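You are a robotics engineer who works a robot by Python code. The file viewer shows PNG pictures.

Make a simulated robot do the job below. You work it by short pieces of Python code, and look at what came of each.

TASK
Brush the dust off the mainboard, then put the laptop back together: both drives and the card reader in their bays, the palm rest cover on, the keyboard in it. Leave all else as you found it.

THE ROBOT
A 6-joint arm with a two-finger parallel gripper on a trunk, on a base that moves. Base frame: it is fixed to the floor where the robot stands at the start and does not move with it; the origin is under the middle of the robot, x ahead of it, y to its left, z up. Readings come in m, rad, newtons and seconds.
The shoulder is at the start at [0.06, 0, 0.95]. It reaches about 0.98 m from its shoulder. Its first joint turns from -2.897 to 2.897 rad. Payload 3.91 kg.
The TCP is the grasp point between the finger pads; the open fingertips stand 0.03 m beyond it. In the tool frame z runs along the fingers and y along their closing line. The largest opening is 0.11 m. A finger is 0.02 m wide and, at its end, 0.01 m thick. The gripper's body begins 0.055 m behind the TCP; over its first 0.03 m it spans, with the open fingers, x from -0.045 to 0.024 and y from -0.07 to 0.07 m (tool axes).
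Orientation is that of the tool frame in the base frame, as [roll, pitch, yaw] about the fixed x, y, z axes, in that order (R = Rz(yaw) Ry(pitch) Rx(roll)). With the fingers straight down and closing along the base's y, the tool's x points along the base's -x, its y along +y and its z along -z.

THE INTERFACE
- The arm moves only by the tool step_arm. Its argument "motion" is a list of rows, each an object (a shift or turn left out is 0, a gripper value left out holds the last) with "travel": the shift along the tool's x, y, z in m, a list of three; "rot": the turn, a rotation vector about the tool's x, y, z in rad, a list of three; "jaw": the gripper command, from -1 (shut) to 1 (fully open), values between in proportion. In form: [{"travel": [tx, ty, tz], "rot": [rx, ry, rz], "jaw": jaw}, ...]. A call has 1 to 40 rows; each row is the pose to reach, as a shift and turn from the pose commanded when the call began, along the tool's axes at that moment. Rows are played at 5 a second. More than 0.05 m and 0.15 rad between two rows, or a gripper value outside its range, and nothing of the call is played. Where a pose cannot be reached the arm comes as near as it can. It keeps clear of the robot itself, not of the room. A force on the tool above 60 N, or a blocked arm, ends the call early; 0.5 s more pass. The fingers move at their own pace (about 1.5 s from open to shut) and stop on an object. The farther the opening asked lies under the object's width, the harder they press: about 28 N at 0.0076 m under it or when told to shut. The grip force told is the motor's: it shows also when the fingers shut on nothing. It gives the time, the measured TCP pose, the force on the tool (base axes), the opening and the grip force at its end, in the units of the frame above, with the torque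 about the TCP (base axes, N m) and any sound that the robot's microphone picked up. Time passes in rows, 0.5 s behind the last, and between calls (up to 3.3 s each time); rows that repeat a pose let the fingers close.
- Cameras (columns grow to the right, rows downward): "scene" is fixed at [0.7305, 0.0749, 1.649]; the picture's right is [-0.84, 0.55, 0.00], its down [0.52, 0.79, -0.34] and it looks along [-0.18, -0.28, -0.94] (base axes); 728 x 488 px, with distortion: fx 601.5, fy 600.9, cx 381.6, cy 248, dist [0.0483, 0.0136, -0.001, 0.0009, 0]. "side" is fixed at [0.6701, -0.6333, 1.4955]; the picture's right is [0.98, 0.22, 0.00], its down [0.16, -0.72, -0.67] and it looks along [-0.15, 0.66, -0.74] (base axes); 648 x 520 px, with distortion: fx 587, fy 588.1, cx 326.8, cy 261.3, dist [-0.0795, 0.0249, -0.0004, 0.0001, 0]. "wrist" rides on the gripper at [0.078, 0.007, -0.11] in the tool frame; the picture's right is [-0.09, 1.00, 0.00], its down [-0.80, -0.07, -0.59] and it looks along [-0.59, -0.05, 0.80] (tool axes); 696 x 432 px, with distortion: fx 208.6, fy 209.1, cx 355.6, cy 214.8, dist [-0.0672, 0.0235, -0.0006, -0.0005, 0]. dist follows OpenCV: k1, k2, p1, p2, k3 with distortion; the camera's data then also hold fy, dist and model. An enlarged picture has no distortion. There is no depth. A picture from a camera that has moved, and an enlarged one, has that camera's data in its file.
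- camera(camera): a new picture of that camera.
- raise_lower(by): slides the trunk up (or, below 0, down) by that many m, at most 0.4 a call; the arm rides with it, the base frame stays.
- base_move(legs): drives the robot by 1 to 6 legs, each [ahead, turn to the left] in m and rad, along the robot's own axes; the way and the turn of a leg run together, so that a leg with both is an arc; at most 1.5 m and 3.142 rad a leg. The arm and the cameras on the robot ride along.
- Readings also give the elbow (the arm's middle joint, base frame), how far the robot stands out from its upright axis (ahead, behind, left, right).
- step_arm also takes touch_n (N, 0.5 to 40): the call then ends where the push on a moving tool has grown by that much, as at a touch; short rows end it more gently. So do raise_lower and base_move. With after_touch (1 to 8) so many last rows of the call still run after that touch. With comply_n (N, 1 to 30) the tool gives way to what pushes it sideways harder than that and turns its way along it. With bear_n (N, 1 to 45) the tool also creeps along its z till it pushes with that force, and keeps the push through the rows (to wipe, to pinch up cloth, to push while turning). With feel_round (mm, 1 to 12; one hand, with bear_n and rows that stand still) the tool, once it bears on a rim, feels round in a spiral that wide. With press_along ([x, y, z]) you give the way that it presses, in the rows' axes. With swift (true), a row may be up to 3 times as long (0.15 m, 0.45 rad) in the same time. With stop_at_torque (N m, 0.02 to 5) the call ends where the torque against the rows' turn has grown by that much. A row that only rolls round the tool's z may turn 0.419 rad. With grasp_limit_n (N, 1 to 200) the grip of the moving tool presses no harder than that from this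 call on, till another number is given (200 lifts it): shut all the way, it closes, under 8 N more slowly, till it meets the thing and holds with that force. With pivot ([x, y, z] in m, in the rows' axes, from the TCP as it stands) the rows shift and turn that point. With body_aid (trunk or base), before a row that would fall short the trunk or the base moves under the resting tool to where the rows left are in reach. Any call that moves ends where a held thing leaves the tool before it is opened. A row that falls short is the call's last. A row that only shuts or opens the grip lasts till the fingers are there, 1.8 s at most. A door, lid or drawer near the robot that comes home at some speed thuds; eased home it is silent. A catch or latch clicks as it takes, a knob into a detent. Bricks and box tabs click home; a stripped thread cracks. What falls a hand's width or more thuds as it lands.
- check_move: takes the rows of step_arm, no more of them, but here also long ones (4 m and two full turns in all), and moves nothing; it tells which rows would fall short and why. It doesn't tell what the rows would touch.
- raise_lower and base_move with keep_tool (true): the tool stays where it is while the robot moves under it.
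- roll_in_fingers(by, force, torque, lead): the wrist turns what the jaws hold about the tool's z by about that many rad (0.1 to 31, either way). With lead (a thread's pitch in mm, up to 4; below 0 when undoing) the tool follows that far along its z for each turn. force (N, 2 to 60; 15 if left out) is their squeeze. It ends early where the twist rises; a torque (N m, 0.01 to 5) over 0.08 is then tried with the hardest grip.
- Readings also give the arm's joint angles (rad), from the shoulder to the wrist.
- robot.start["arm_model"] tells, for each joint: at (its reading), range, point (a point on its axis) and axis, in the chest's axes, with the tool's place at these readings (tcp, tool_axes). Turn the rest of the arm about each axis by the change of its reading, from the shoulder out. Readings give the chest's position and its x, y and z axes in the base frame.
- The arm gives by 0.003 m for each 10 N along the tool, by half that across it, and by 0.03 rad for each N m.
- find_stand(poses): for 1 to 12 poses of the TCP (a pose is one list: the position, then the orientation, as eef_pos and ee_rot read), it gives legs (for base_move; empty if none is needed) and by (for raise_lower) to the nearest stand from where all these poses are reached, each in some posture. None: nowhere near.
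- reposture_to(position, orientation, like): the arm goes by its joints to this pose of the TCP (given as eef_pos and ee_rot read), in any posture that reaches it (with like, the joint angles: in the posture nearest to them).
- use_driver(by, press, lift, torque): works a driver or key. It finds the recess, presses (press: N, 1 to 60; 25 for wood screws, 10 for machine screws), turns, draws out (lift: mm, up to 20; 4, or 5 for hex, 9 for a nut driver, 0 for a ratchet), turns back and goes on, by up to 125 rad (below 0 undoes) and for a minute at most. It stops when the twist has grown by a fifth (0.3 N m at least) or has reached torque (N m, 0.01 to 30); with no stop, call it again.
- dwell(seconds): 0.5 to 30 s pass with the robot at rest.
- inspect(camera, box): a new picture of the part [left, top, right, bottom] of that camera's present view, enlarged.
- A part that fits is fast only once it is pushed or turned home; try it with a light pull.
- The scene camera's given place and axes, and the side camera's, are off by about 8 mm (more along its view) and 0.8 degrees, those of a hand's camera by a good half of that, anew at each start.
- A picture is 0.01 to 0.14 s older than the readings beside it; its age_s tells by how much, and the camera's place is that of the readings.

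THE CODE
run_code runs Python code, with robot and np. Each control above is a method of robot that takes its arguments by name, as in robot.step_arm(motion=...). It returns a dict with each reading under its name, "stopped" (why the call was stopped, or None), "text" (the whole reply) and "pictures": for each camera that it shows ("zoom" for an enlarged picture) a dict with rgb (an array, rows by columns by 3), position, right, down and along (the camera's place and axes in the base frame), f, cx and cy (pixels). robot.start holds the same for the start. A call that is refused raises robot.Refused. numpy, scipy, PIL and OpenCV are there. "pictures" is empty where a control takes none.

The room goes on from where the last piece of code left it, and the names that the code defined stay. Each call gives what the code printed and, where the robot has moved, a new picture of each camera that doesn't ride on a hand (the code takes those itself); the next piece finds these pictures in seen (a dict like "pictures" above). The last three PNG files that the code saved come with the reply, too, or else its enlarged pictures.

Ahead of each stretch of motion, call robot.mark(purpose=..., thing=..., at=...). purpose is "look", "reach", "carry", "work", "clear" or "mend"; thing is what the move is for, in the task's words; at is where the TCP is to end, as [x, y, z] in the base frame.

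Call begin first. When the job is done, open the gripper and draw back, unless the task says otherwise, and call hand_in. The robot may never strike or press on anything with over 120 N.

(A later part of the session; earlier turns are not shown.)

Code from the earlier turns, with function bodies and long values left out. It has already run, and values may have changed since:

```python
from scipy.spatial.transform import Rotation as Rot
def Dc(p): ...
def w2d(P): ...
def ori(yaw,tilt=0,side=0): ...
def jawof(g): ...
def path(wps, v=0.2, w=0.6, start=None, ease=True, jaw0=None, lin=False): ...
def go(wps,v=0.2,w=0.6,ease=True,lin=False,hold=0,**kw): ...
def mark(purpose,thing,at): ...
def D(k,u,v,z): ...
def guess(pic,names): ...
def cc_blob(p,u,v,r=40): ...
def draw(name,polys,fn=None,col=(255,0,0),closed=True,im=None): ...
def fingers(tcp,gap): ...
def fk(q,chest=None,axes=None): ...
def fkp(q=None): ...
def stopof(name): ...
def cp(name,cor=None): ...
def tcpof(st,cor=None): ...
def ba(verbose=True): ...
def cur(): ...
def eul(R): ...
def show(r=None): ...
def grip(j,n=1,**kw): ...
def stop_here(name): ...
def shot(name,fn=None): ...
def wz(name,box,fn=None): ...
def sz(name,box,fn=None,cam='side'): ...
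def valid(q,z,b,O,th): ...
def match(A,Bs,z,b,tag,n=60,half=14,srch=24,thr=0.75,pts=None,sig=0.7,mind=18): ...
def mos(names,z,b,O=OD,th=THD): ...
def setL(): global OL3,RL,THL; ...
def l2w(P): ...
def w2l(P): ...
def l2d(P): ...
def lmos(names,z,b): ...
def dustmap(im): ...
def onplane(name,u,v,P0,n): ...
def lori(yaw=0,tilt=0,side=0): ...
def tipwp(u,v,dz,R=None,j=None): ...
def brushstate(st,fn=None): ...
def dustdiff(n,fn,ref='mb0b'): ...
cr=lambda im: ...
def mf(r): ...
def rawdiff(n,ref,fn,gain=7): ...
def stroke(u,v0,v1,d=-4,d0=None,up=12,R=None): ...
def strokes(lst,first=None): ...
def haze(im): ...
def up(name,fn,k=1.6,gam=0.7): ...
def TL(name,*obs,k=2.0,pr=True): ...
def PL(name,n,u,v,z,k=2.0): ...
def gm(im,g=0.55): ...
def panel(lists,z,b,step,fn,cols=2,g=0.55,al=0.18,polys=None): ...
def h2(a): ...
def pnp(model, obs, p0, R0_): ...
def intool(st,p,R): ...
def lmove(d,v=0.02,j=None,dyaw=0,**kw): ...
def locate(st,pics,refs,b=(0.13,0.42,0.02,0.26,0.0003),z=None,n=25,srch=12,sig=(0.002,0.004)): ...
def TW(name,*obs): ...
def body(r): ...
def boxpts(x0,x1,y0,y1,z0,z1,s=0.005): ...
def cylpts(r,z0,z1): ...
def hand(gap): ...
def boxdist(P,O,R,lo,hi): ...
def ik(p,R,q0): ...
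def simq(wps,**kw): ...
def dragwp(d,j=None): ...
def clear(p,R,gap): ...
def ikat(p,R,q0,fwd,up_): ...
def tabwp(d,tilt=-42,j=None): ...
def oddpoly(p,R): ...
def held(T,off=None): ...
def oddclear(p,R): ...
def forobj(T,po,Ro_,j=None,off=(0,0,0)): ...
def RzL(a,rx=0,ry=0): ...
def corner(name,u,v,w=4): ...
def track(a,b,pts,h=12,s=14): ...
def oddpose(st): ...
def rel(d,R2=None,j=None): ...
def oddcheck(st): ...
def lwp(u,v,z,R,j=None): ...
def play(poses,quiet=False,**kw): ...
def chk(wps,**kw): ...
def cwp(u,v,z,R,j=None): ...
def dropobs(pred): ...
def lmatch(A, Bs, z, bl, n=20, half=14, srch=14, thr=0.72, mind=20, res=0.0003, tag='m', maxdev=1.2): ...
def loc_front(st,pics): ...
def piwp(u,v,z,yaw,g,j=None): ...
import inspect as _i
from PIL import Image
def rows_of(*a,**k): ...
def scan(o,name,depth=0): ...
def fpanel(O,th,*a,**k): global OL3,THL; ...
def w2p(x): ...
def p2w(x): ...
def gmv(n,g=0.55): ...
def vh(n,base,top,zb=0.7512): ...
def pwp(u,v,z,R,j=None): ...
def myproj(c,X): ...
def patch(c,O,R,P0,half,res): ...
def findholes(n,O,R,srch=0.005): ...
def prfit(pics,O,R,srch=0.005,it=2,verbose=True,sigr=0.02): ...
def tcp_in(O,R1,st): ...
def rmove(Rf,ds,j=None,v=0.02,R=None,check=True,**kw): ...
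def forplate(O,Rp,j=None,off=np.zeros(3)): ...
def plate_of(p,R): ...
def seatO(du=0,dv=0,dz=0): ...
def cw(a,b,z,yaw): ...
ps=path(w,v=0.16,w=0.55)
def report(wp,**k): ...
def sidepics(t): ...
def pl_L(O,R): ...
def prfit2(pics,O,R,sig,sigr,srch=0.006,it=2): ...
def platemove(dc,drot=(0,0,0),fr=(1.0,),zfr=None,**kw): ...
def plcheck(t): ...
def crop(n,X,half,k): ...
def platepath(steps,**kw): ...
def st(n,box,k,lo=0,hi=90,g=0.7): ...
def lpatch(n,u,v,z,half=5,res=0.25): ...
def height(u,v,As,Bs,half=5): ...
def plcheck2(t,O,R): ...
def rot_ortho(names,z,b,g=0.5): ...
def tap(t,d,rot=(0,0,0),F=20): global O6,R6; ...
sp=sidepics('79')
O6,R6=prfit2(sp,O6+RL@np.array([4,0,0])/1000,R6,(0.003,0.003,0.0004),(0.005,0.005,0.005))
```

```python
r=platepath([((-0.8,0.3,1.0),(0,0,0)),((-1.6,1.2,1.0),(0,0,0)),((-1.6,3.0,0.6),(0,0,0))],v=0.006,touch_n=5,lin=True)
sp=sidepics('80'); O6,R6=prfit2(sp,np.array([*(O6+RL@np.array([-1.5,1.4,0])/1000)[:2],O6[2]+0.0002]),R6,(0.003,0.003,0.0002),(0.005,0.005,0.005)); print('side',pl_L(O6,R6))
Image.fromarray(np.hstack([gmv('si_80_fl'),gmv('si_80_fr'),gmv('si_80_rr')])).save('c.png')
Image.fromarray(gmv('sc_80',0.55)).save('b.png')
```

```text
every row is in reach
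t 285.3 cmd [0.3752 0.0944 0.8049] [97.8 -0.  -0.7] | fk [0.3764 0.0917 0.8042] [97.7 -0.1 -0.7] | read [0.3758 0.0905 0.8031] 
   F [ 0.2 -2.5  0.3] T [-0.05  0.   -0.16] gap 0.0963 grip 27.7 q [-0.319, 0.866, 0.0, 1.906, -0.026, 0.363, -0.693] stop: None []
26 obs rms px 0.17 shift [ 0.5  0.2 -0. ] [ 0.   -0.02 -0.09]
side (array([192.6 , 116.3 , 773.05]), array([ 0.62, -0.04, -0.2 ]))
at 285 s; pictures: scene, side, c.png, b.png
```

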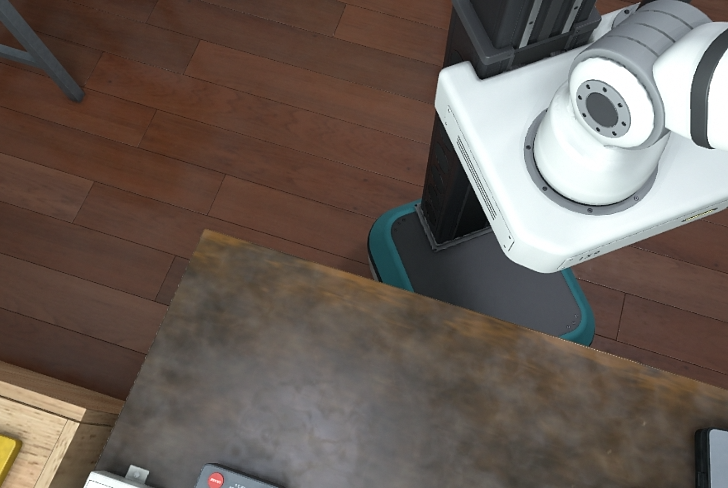

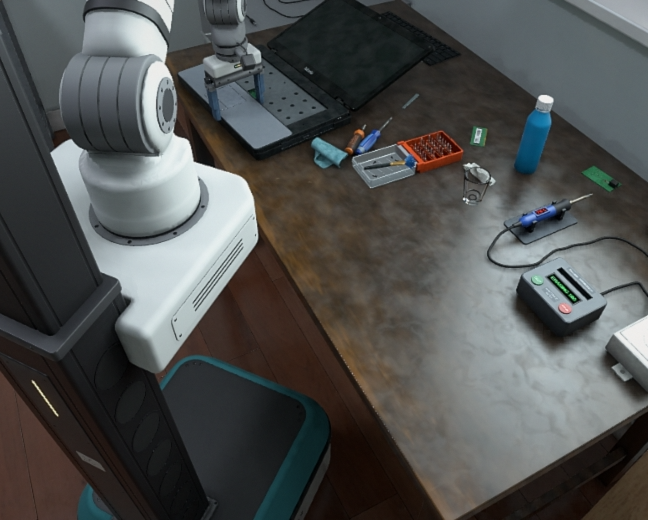

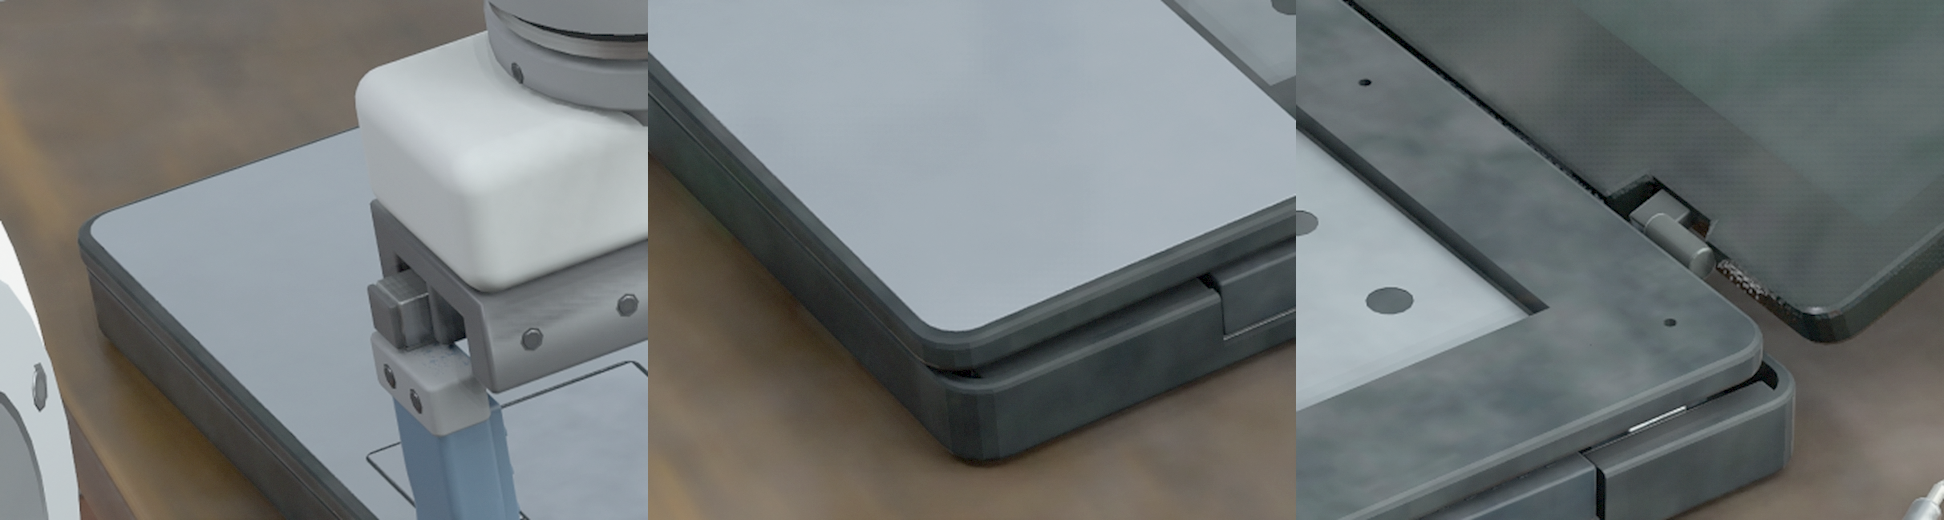

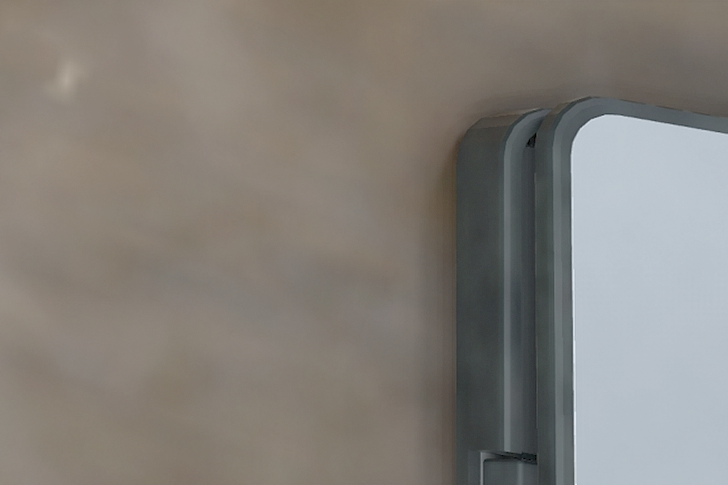

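```python
Image.fromarray(np.vstack([np.hstack([gmv('v23_kb',0.55),gmv('v26_kb',0.55)]),np.hstack([gmv('v27_kb',0.55),gmv('v26_kb2',0.55)]),np.hstack([gmv('v28_kb',0.55),gmv('v31_kb',0.55)])])).save('a.png')
panel([['v23_kb','v23_kb2'],['v26_kb','v26_kb2'],['v27_kb'],['v22_kb'],['v31_kb'],['v28_kb']],0.7557,(-0.02,0.33,0.53,0.67,0.0004),0.02,'b.png',cols=2,g=0.5)
for n in ['v22_kb','v23_kb','v26_kb','v27_kb','v28_kb','v31_kb']: print(n,np.round(w2l(np.array(cp(n)['position']))*1000))
sz('si_kb',[375,5,470,80],'c.png'); Image.fromarray(gmv('si_kb',0.5)).save('c.png')
```

```text
v22_kb [ 195.  245. 1122.]
v23_kb [478. 419. 923.]
v26_kb [433. 485. 971.]
v27_kb [280. 494. 939.]
v28_kb [274. 484. 926.]
v31_kb [ 491.  443. 1006.]
at 285 s; pictures: a.png, b.png, c.png
```

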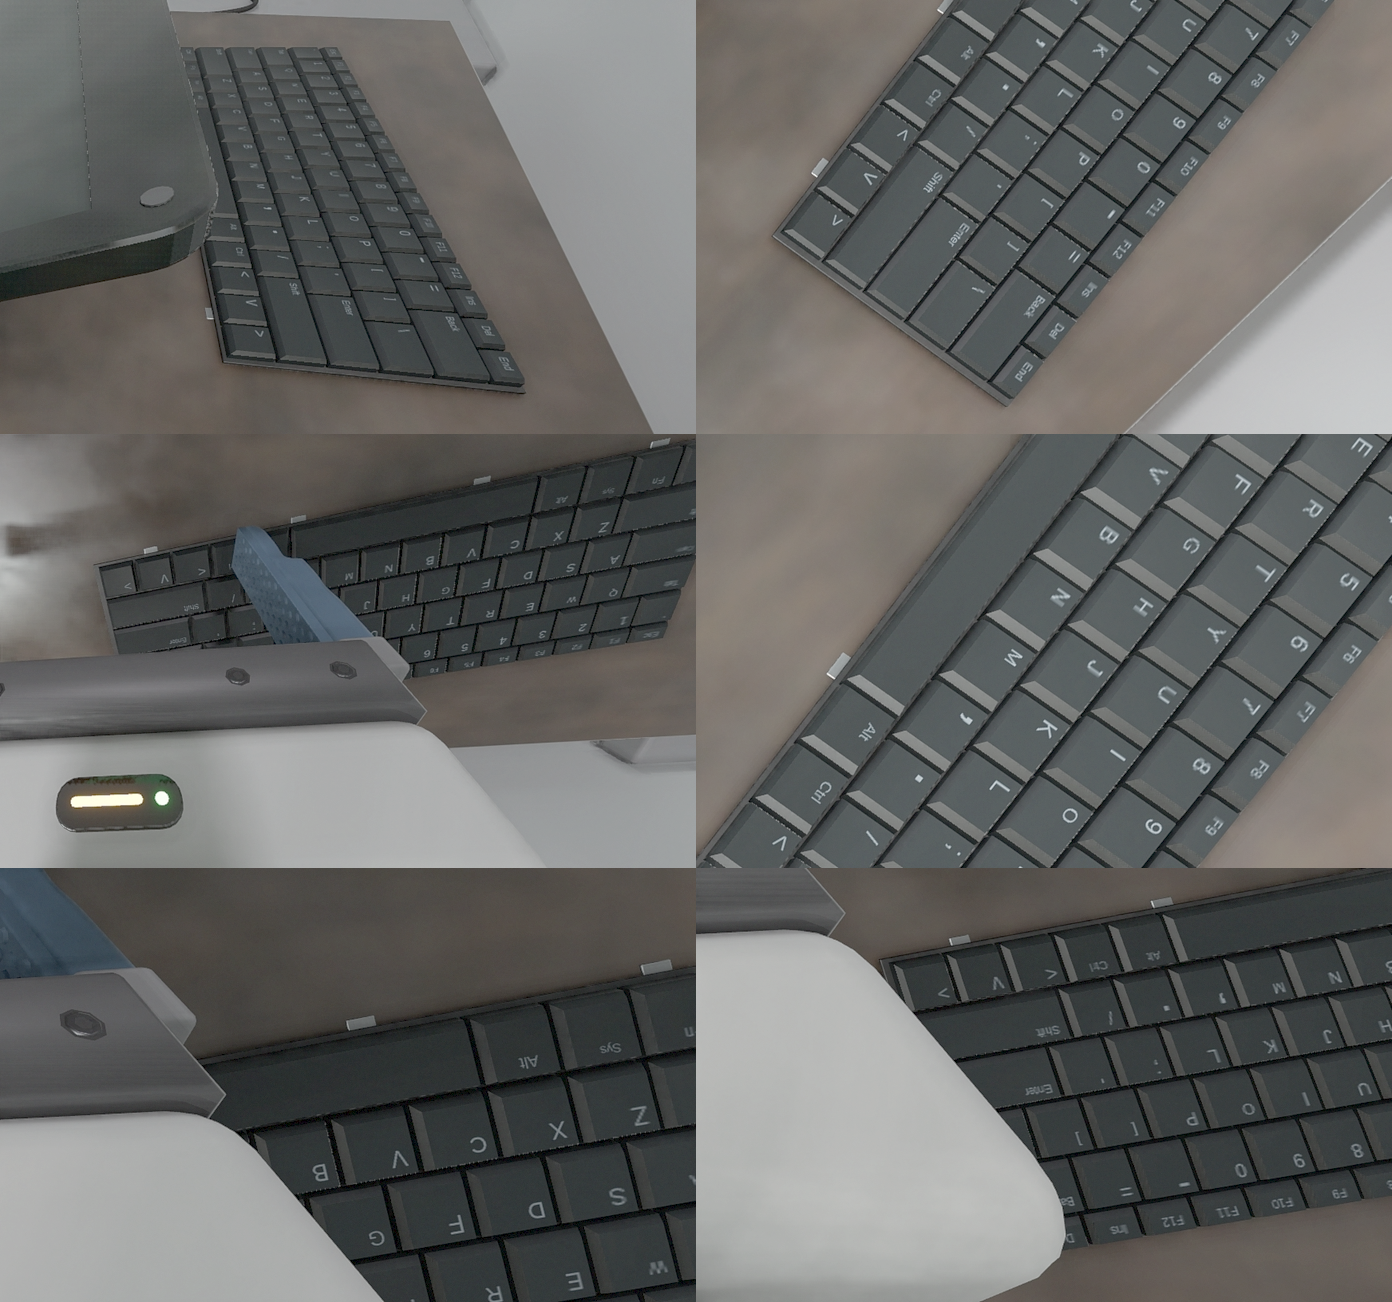

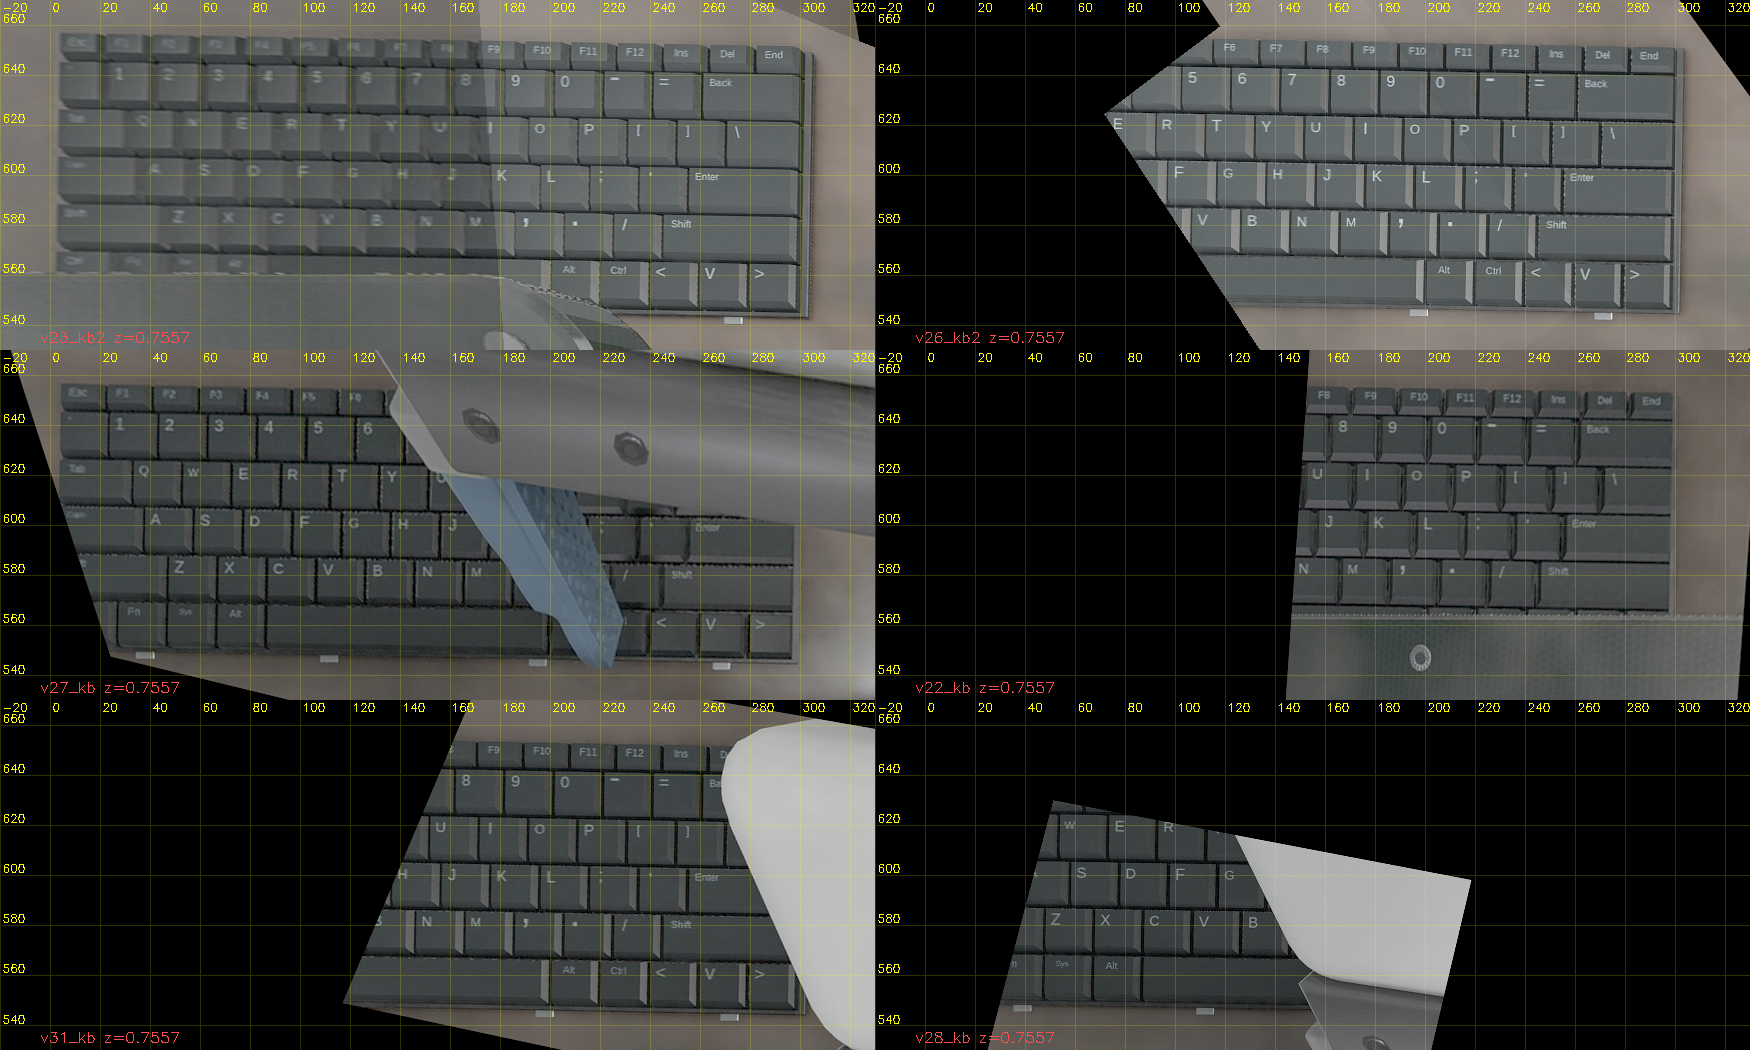

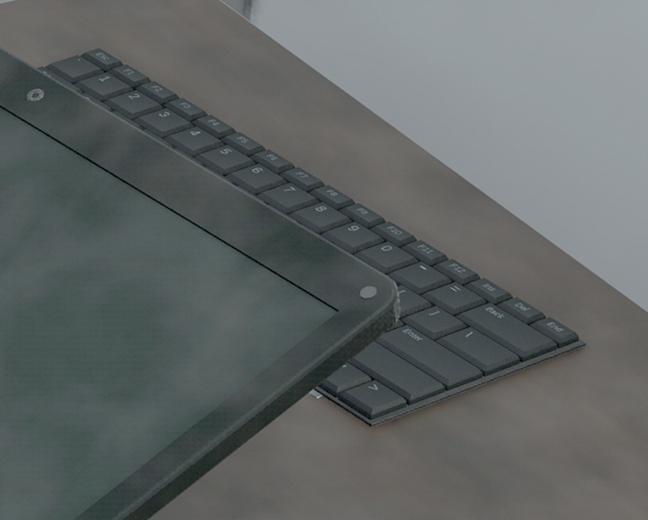

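```python
mark('clear','palm rest cover',w2d(cur()[0])+np.array([0,0,0.04]))
r=grip(jawof(0.106))
c0=w2d(cur()[0]); Rk=ori(96.9)
w=[(c0+np.array([0,0,0.015]),cur()[1],jawof(0.107)),(c0+np.array([0.002,0.025,0.06]),Rk,1),(np.array([0.395,0.25,0.925]),Rk,1),(np.array([0.405,0.39,0.945]),Rk,1)]
ps=path(w); print(min(np.min(clear(p,R,0.11)) for p,R,j in ps[3:]), clear(*ps[-1][:2],0.11))
mark('reach','keyboard',np.array([0.227,0.634,0.782]))
if chk(w):
    r=go(w,v=0.2)
    sp=sidepics('81'); O6,R6=prfit2(sp,O6,R6,(0.003,0.003,0.0002),(0.005,0.005,0.005)); print('side',pl_L(O6,R6))
    shot('v81'); up('v81','a.png',1.6)
    print(r['robot x, y, heading'], w2d(np.array([*r['robot x, y, heading'][:2],0])))
```

```text
t 285.9 cmd [0.3752 0.0944 0.8049] [97.8 -0.  -0.7] | fk [0.3753 0.0935 0.8047] [97.7 -0.  -0.8] | read [0.3754 0.0924 0.8039] 
   F [ 0.3 -0.1 -0.1] T [-0.01  0.01  0.04] gap 0.1063 grip 0.1 q [-0.318, 0.866, 0.0, 1.902, -0.03, 0.365, -0.691] stop: None ['mean force: [-1.17, -1.49, 0.16]']
Traceback (most recent call last):
  File "code166", line 5, in <module>
    ps=path(w); print(min(np.min(clear(p,R,0.11)) for p,R,j in ps[3:]), clear(*ps[-1][:2],0.11))
                      ~~~^^^^^^^^^^^^^^^^^^^^^^^^^^^^^^^^^^^^^^^^^^^^^
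TypeError: '<' not supported between instances of 'dict' and 'dict'
at 286 s; pictures: scene, side
```

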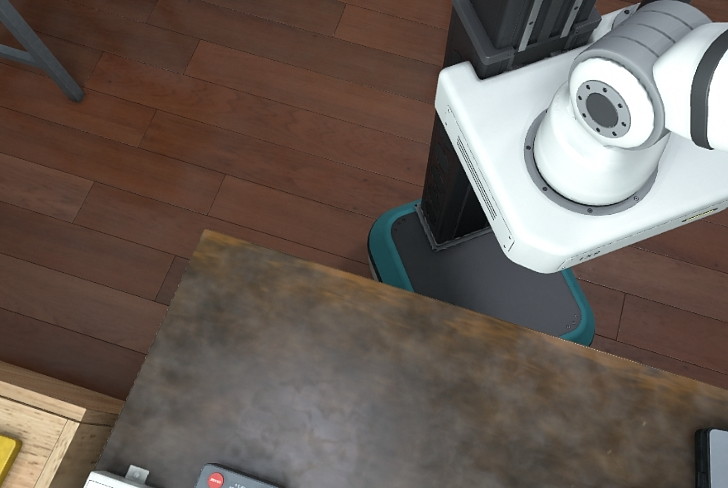

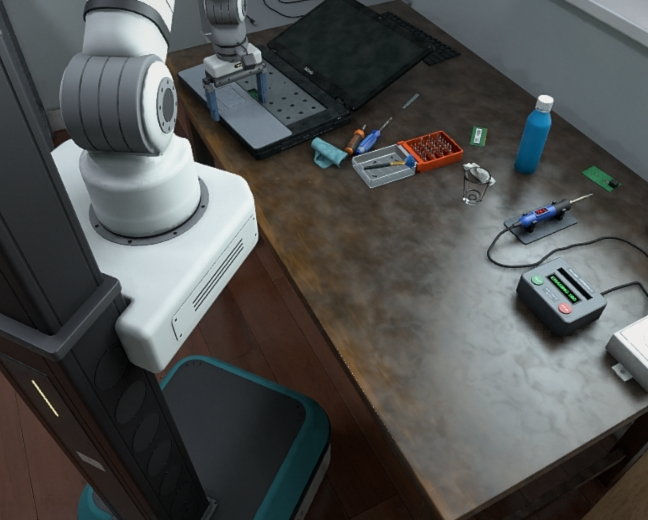

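```python
for p,R,j in ps[4::3]: print(np.round(w2d(p),3),clear(p,R,0.11))
mark('reach','keyboard',np.array([0.227,0.634,0.782]))
if chk(w):
    r=go(w,v=0.2)
    sp=sidepics('81'); O6,R6=prfit2(sp,O6,R6,(0.003,0.003,0.0002),(0.005,0.005,0.005)); print('side',pl_L(O6,R6))
    shot('v81'); up('v81','a.png',1.6)
    print(r['robot x, y, heading'], w2d(np.array([*r['robot x, y, heading'][:2],0])), r['stands out'])
```

```text
[0.385 0.178 0.902] {'fing': (100.2, 120.7), 'body': (177.2, 205.7), 'wrist': (245.4, 268.7), 'cam': (236.5, 248.7)}
[0.398 0.289 0.933] {'fing': (91.6, 152.1), 'body': (169.6, 237.1), 'wrist': (237.8, 300.1), 'cam': (228.4, 280.1)}
[0.405 0.383 0.945] {'fing': (70.8, 163.7), 'body': (148.8, 248.7), 'wrist': (217.0, 311.7), 'cam': (207.6, 291.7)}
every row is in reach
t 288.7 cmd [0.405 0.39  0.945] [96.9  0.   0. ] | fk [0.4038 0.3873 0.9448] [97.  -0.2  0.1] | read [0.4037 0.3879 0.9432] 
   F [-0.3 -0.5  0.1] T [-0.02 -0.01  0.01] gap 0.1099 grip 0.1 q [0.073, 0.979, 0.0, 1.117, -0.003, 1.049, -1.096] stop: None []
34 obs rms px 0.17 shift [-0.05 -0.08  0.07] [-0.01 -0.    0.02]
side (array([192.55, 116.22, 773.12]), array([ 0.6 , -0.05, -0.19]))
[0.2902, -0.1515, 1.356] [ 0.8292 -0.2315  0.    ] [0.816, 0.26, 0.263, 0.263]
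at 289 s; pictures: scene, side, a.png
```

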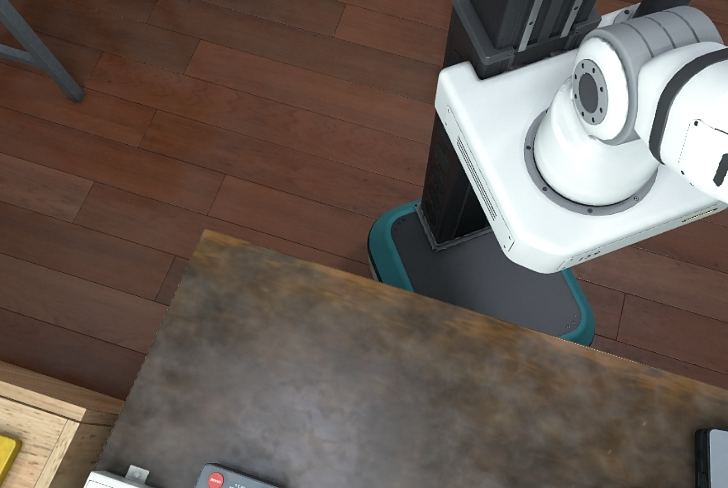

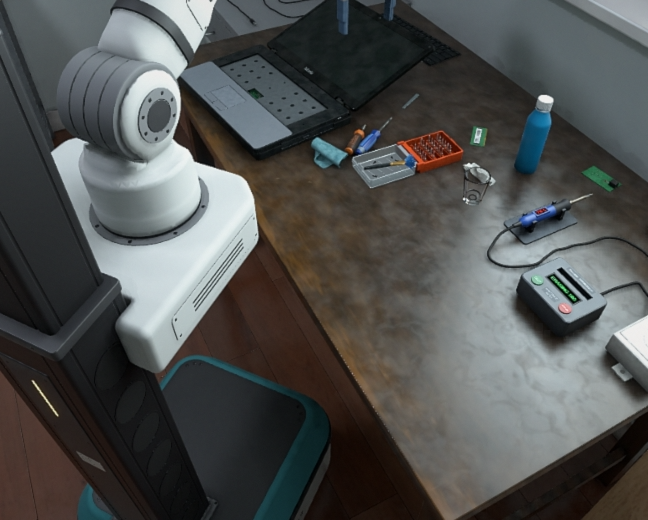

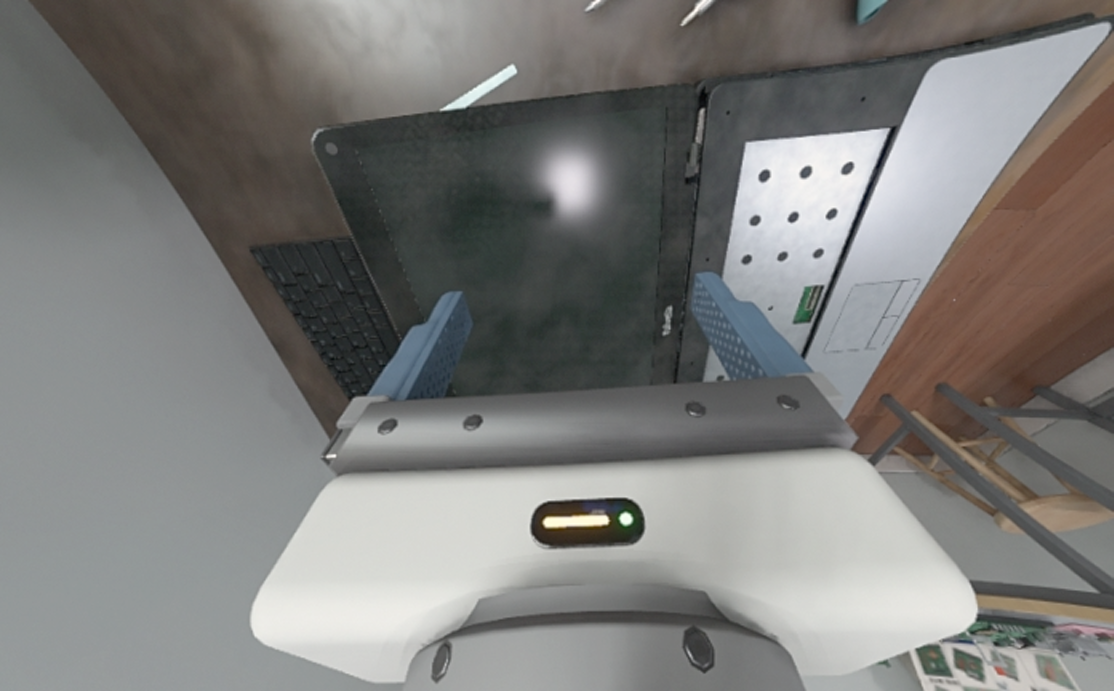

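```python
wz('v81_w',[490,70,590,160]); wz('v81_w2',[460,150,560,235]); wz('v81_h',[400,45,490,125]); wz('v81_k',[145,135,270,235])
Image.fromarray(np.vstack([np.hstack([gmv('v81_w',0.5),gmv('v81_w2',0.5)]),np.hstack([gmv('v81_h',0.5),gmv('v81_k',0.5)])])).save('a.png')
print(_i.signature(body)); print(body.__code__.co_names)
```

```text
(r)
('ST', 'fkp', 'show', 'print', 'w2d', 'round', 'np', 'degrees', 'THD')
at 289 s; pictures: a.png
```

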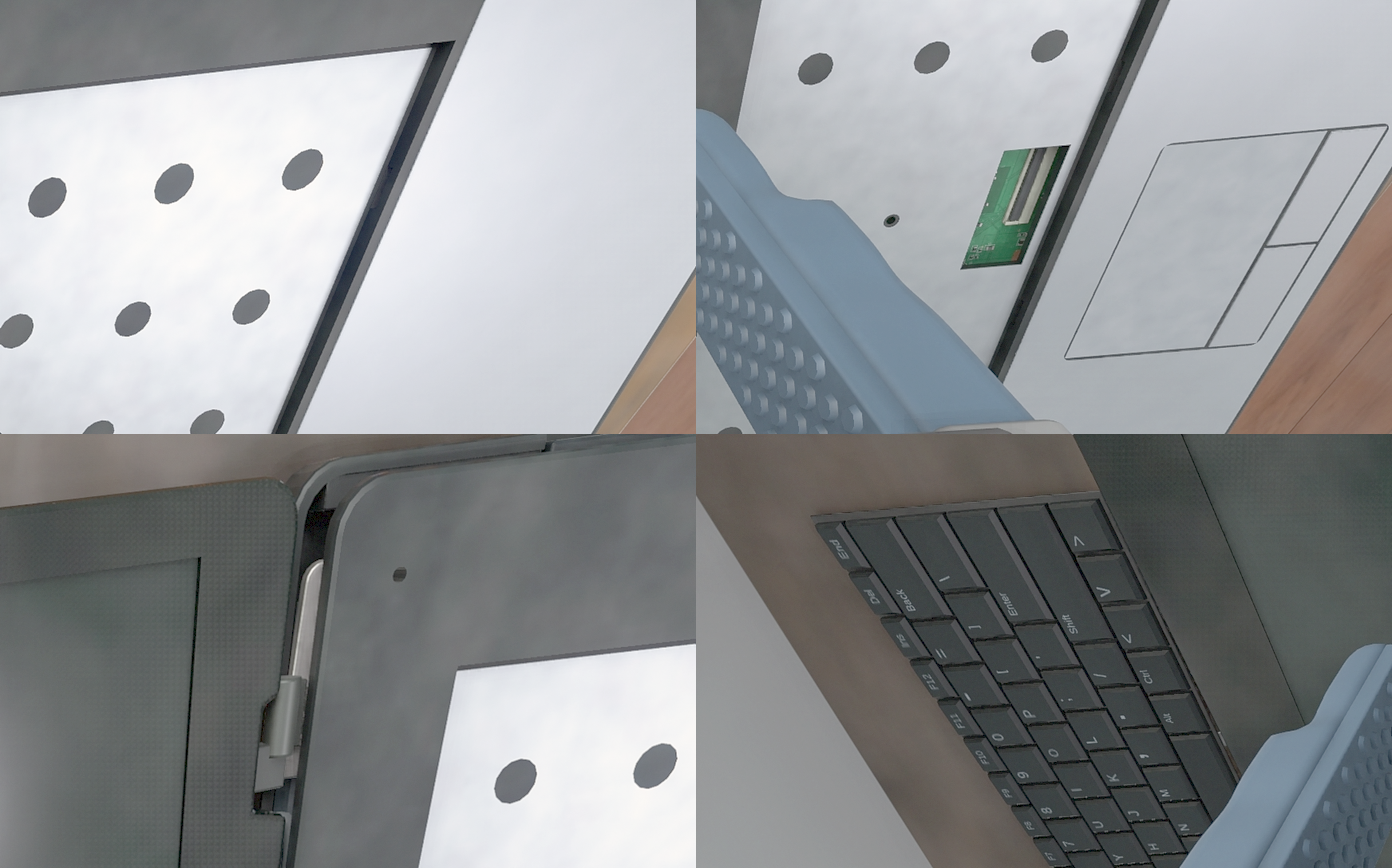

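```python
r=robot.base_move(legs=[[0.268,0.0]]); body(r)
shot('v82'); up('v82','a.png',1.6)
print(r['text'])
```

```text
t 291.2 cmd [0.237  0.5994 0.9445] [97.  -0.2 -0. ] | fk [0.237  0.5994 0.9445] [97.  -0.2 -0. ] | read [0.2372 0.5994 0.9453] 
   F [-0.7  0.3  0.4] T [-0.01 -0.02  0.04] gap 0.1099 grip 0.1 q [0.073, 0.977, 0.0, 1.119, -0.003, 1.047, -1.096] stop: None []
   base D [ 0.66  -0.023] heading 38.3 chest [0.3459, 0.1122, 1.1096] [-0.535, 0.075]
t: 291.2
eef_pos: [0.5531, 0.8343, 0.9453]
ee_rot: [-3.141, -0.003, -0.756]
wrist_force: [-0.2, 0.7, 0.4]
ft_torque: [-0.02, 0.0, 0.04]
finger_gap: 0.1099
grip_force: 0.1
joint angles: [0.073, 0.977, 0.0, 1.119, -0.003, 1.047, -1.096]
elbow: [0.4571, 0.5107, 1.3015]
trunk travel left (down, up): [-0.535, 0.075]
robot x, y, heading: [0.3435, 0.1119, 1.36]
stands out: [0.815, 0.26, 0.263, 0.263]
chest position: [0.3459, 0.1122, 1.1096]
chest axes: [[0.2098, 0.9777, 0.0], [-0.9777, 0.2098, 0.0], [0.0, 0.0, 1.0]]
at 291 s; pictures: scene, side, a.png
```

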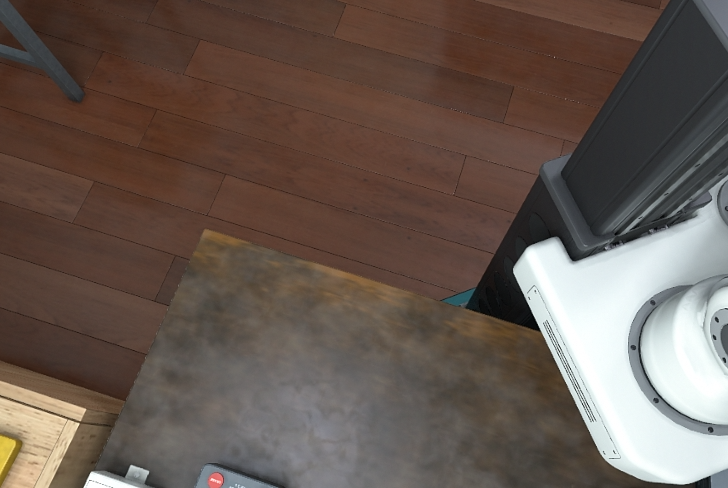

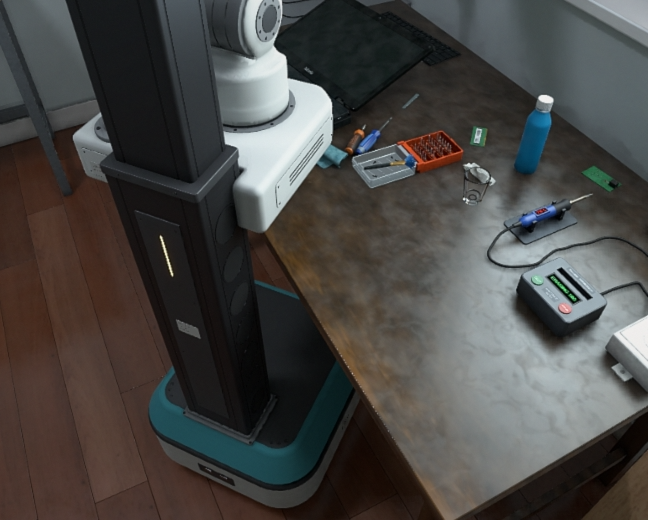

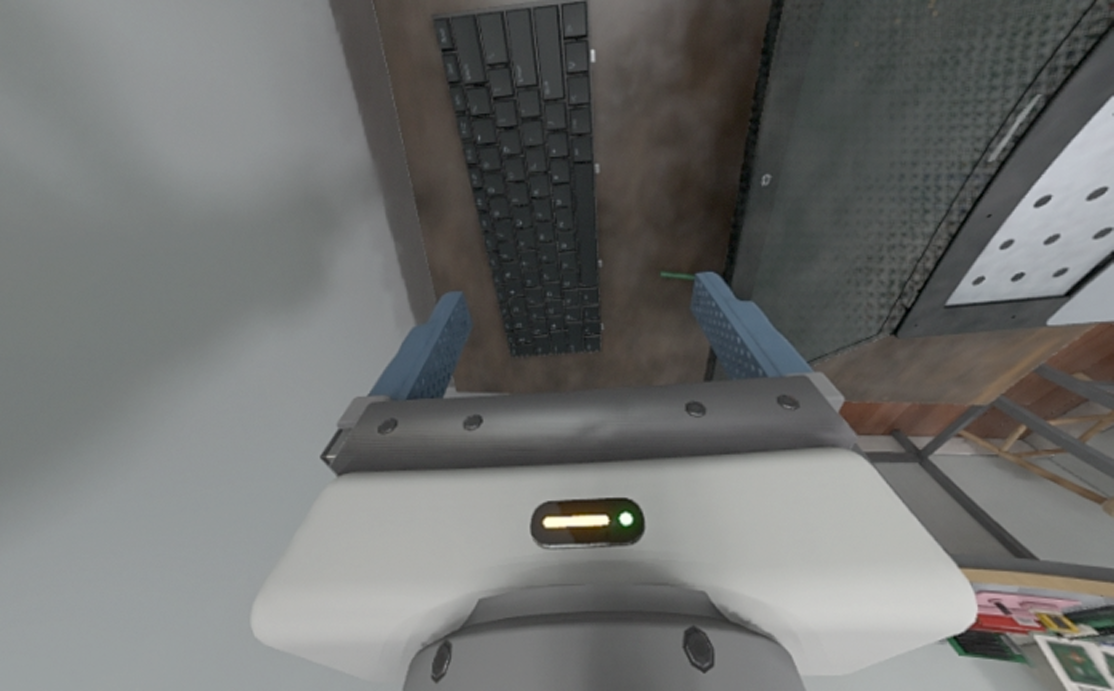

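```python
wz('v82_a',[250,0,390,87]); wz('v82_b',[270,65,400,146]); wz('v82_c',[280,120,400,195]); wz('v82_d',[295,165,395,228]); wz('v82_p',[560,90,696,205])
Os,Rs=prfit(['v82_p'],O6,R6,srch=0.008,sigr=0.002); print('cover seen from here',pl_L(Os,Rs))
m=lmatch('v82_a',['v26_kb','v31_kb','v23_kb','v81_k'],0.7557,(0.2,0.30,0.548,0.65),tag='kb'); print(len(m) if m is not None else m)
m=lmatch('v82_b',['v26_kb2','v27_kb','v23_kb2'],0.7557,(0.10,0.21,0.548,0.65),tag='kb'); print(len(m) if m is not None else m)
panel([['v82_d','v82_c','v82_b','v82_a']],0.7557,(-0.01,0.32,0.53,0.67,0.0002),0.01,'a.png',cols=1,g=0.5,al=0.1)
panel([['v82_d','v82_c','v82_b','v82_a']],0.7527,(-0.01,0.32,0.53,0.67,0.0002),0.01,'b.png',cols=1,g=0.5,al=0.1)
print(np.round(w2l(np.array(cp('v82')['position']))*1000))
```

```text
11 obs rms px 0.15
cover seen from here (array([190.69, 115.54, 772.69]), array([ 0.53, -0.05, -0.1 ]))
0
0
[ 240.  564. 1061.]
at 291 s; pictures: a.png, b.png
```

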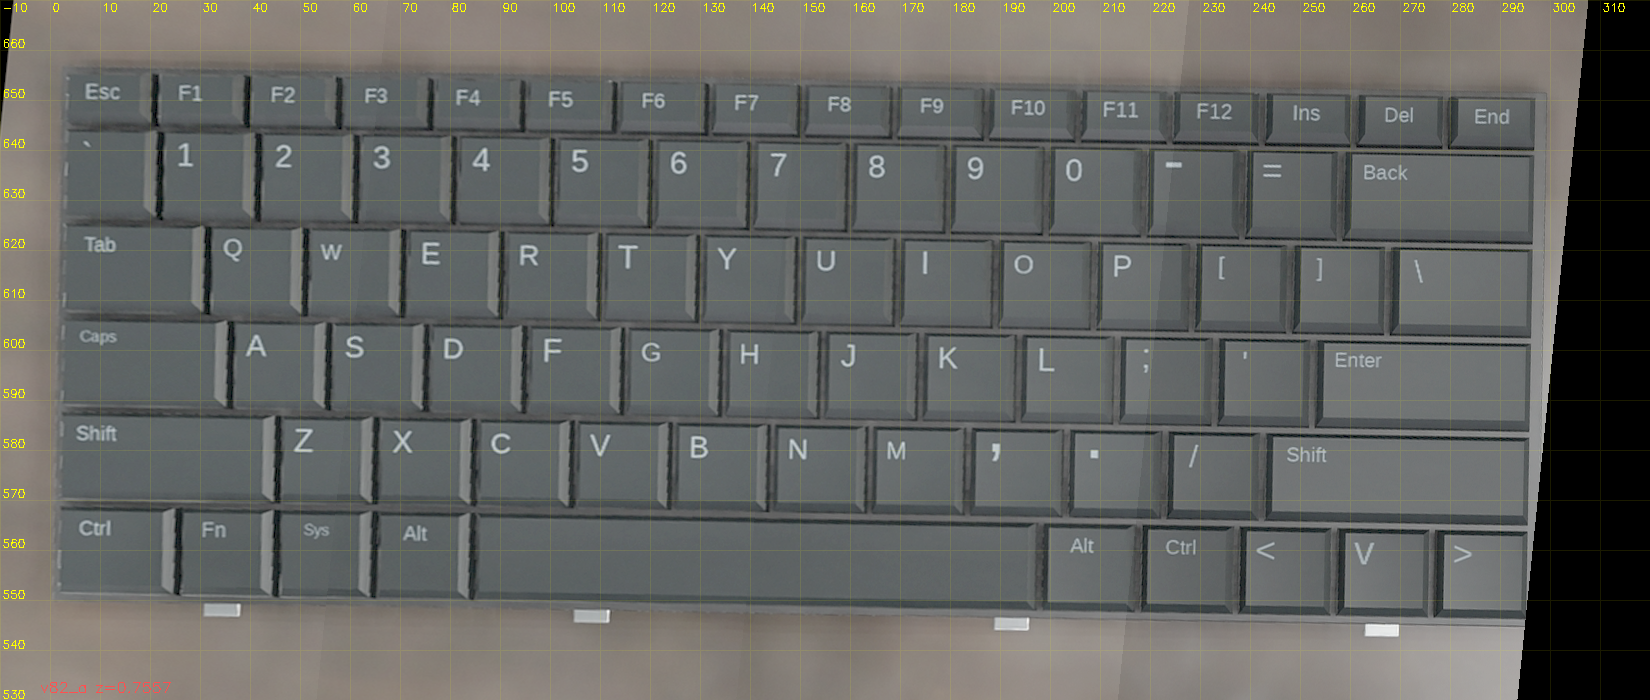

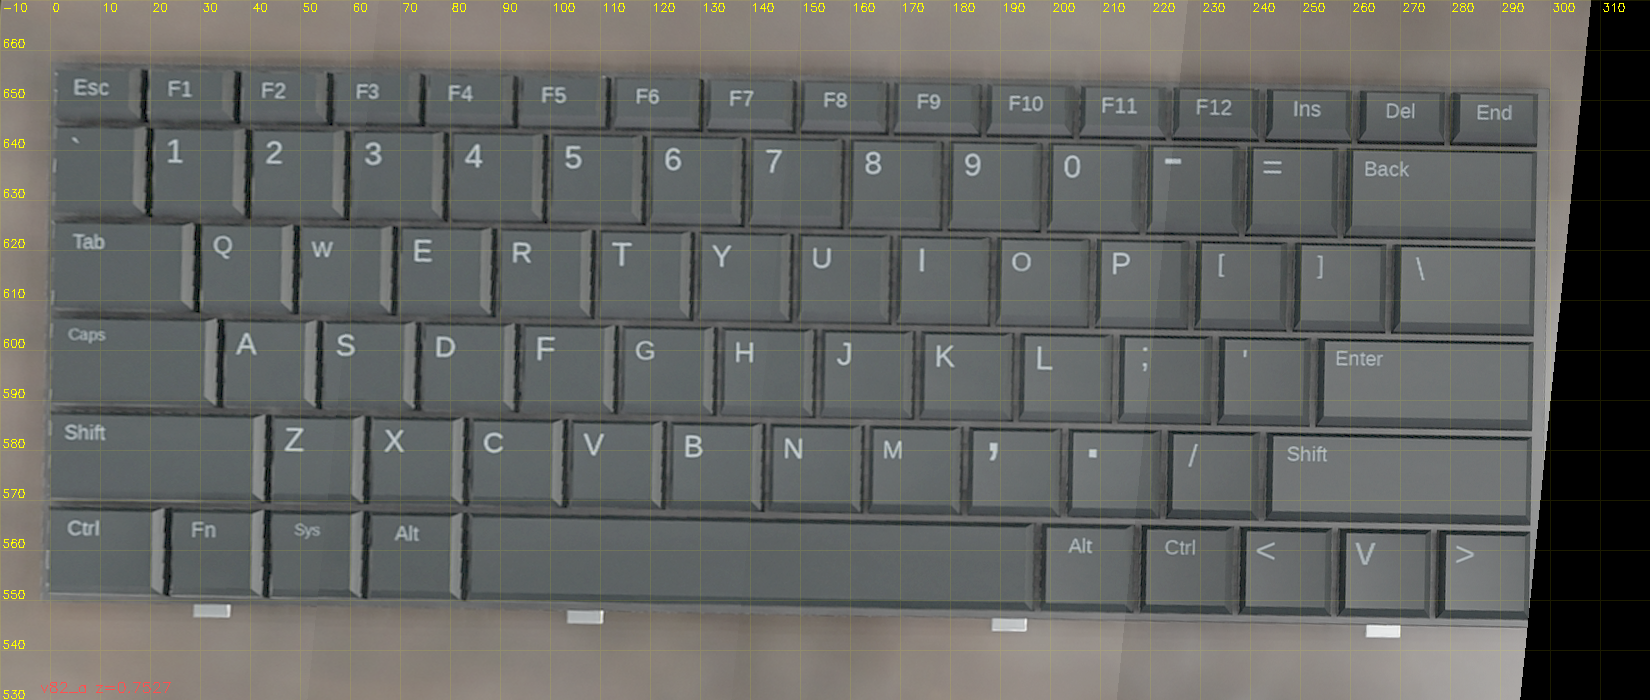

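```python
OK0=l2w(np.array([149.2,601.0,751.2])/1000); RK0=RL@Rot.from_euler('z',-0.96,degrees=True).as_matrix()
RKG=RK0@np.diag([1,-1,-1.])
print(eul(RKG))
g=w2d(OK0)
w=[(np.array([g[0]+0.003,g[1]-0.008,0.90]),RKG,1),(np.array([g[0],g[1],0.84]),RKG,1),(np.array([g[0],g[1],0.797]),RKG,1)]
for p,R,j in path(w)[1::2]: print(np.round(w2d(p),3),clear(p,R,0.11))
print(np.round(simq(w)[-1],2))
if chk(w):
    r=go(w,v=0.12)
    shot('v83'); up('v83','a.png',1.6); wz('v83_a',[240,0,460,137]); wz('v83_b',[250,100,450,225],'b.png'); wz('v83_c',[270,170,430,250])
    sz('si_83',[365,0,480,85],'c.png')
```

```text
[96.94  0.    0.  ]
[0.229 0.614 0.922] {'fing': (56.3, 141.2), 'body': (119.7, 226.2), 'wrist': (188.0, 289.2), 'cam': (177.7, 269.3)}
[0.222 0.631 0.857] {'fing': (57.5, 75.4), 'body': (76.5, 160.4), 'wrist': (139.5, 223.4), 'cam': (137.3, 203.4)}
[0.222 0.631 0.804] {'fing': (58.3, 22.5), 'body': (59.1, 107.5), 'wrist': (104.7, 170.5), 'cam': (111.7, 150.5)}
[ 0.08  1.32  0.    0.84 -0.    0.99 -1.11  0.  ]
every row is in reach
t 293.4 cmd [0.2222 0.6313 0.797 ] [96.9  0.   0. ] | fk [0.2232 0.6315 0.7973] [97.  -0.1 -0.1] | read [0.2236 0.631  0.7964] 
   F [ 0.9 -0.1 -0.2] T [-0.01  0.05  0.01] gap 0.1099 grip 0.0 q [0.082, 1.312, 0.0, 0.845, -0.003, 0.984, -1.105] stop: None []
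at 293 s; pictures: scene, side, a.png, b.png, c.png
```

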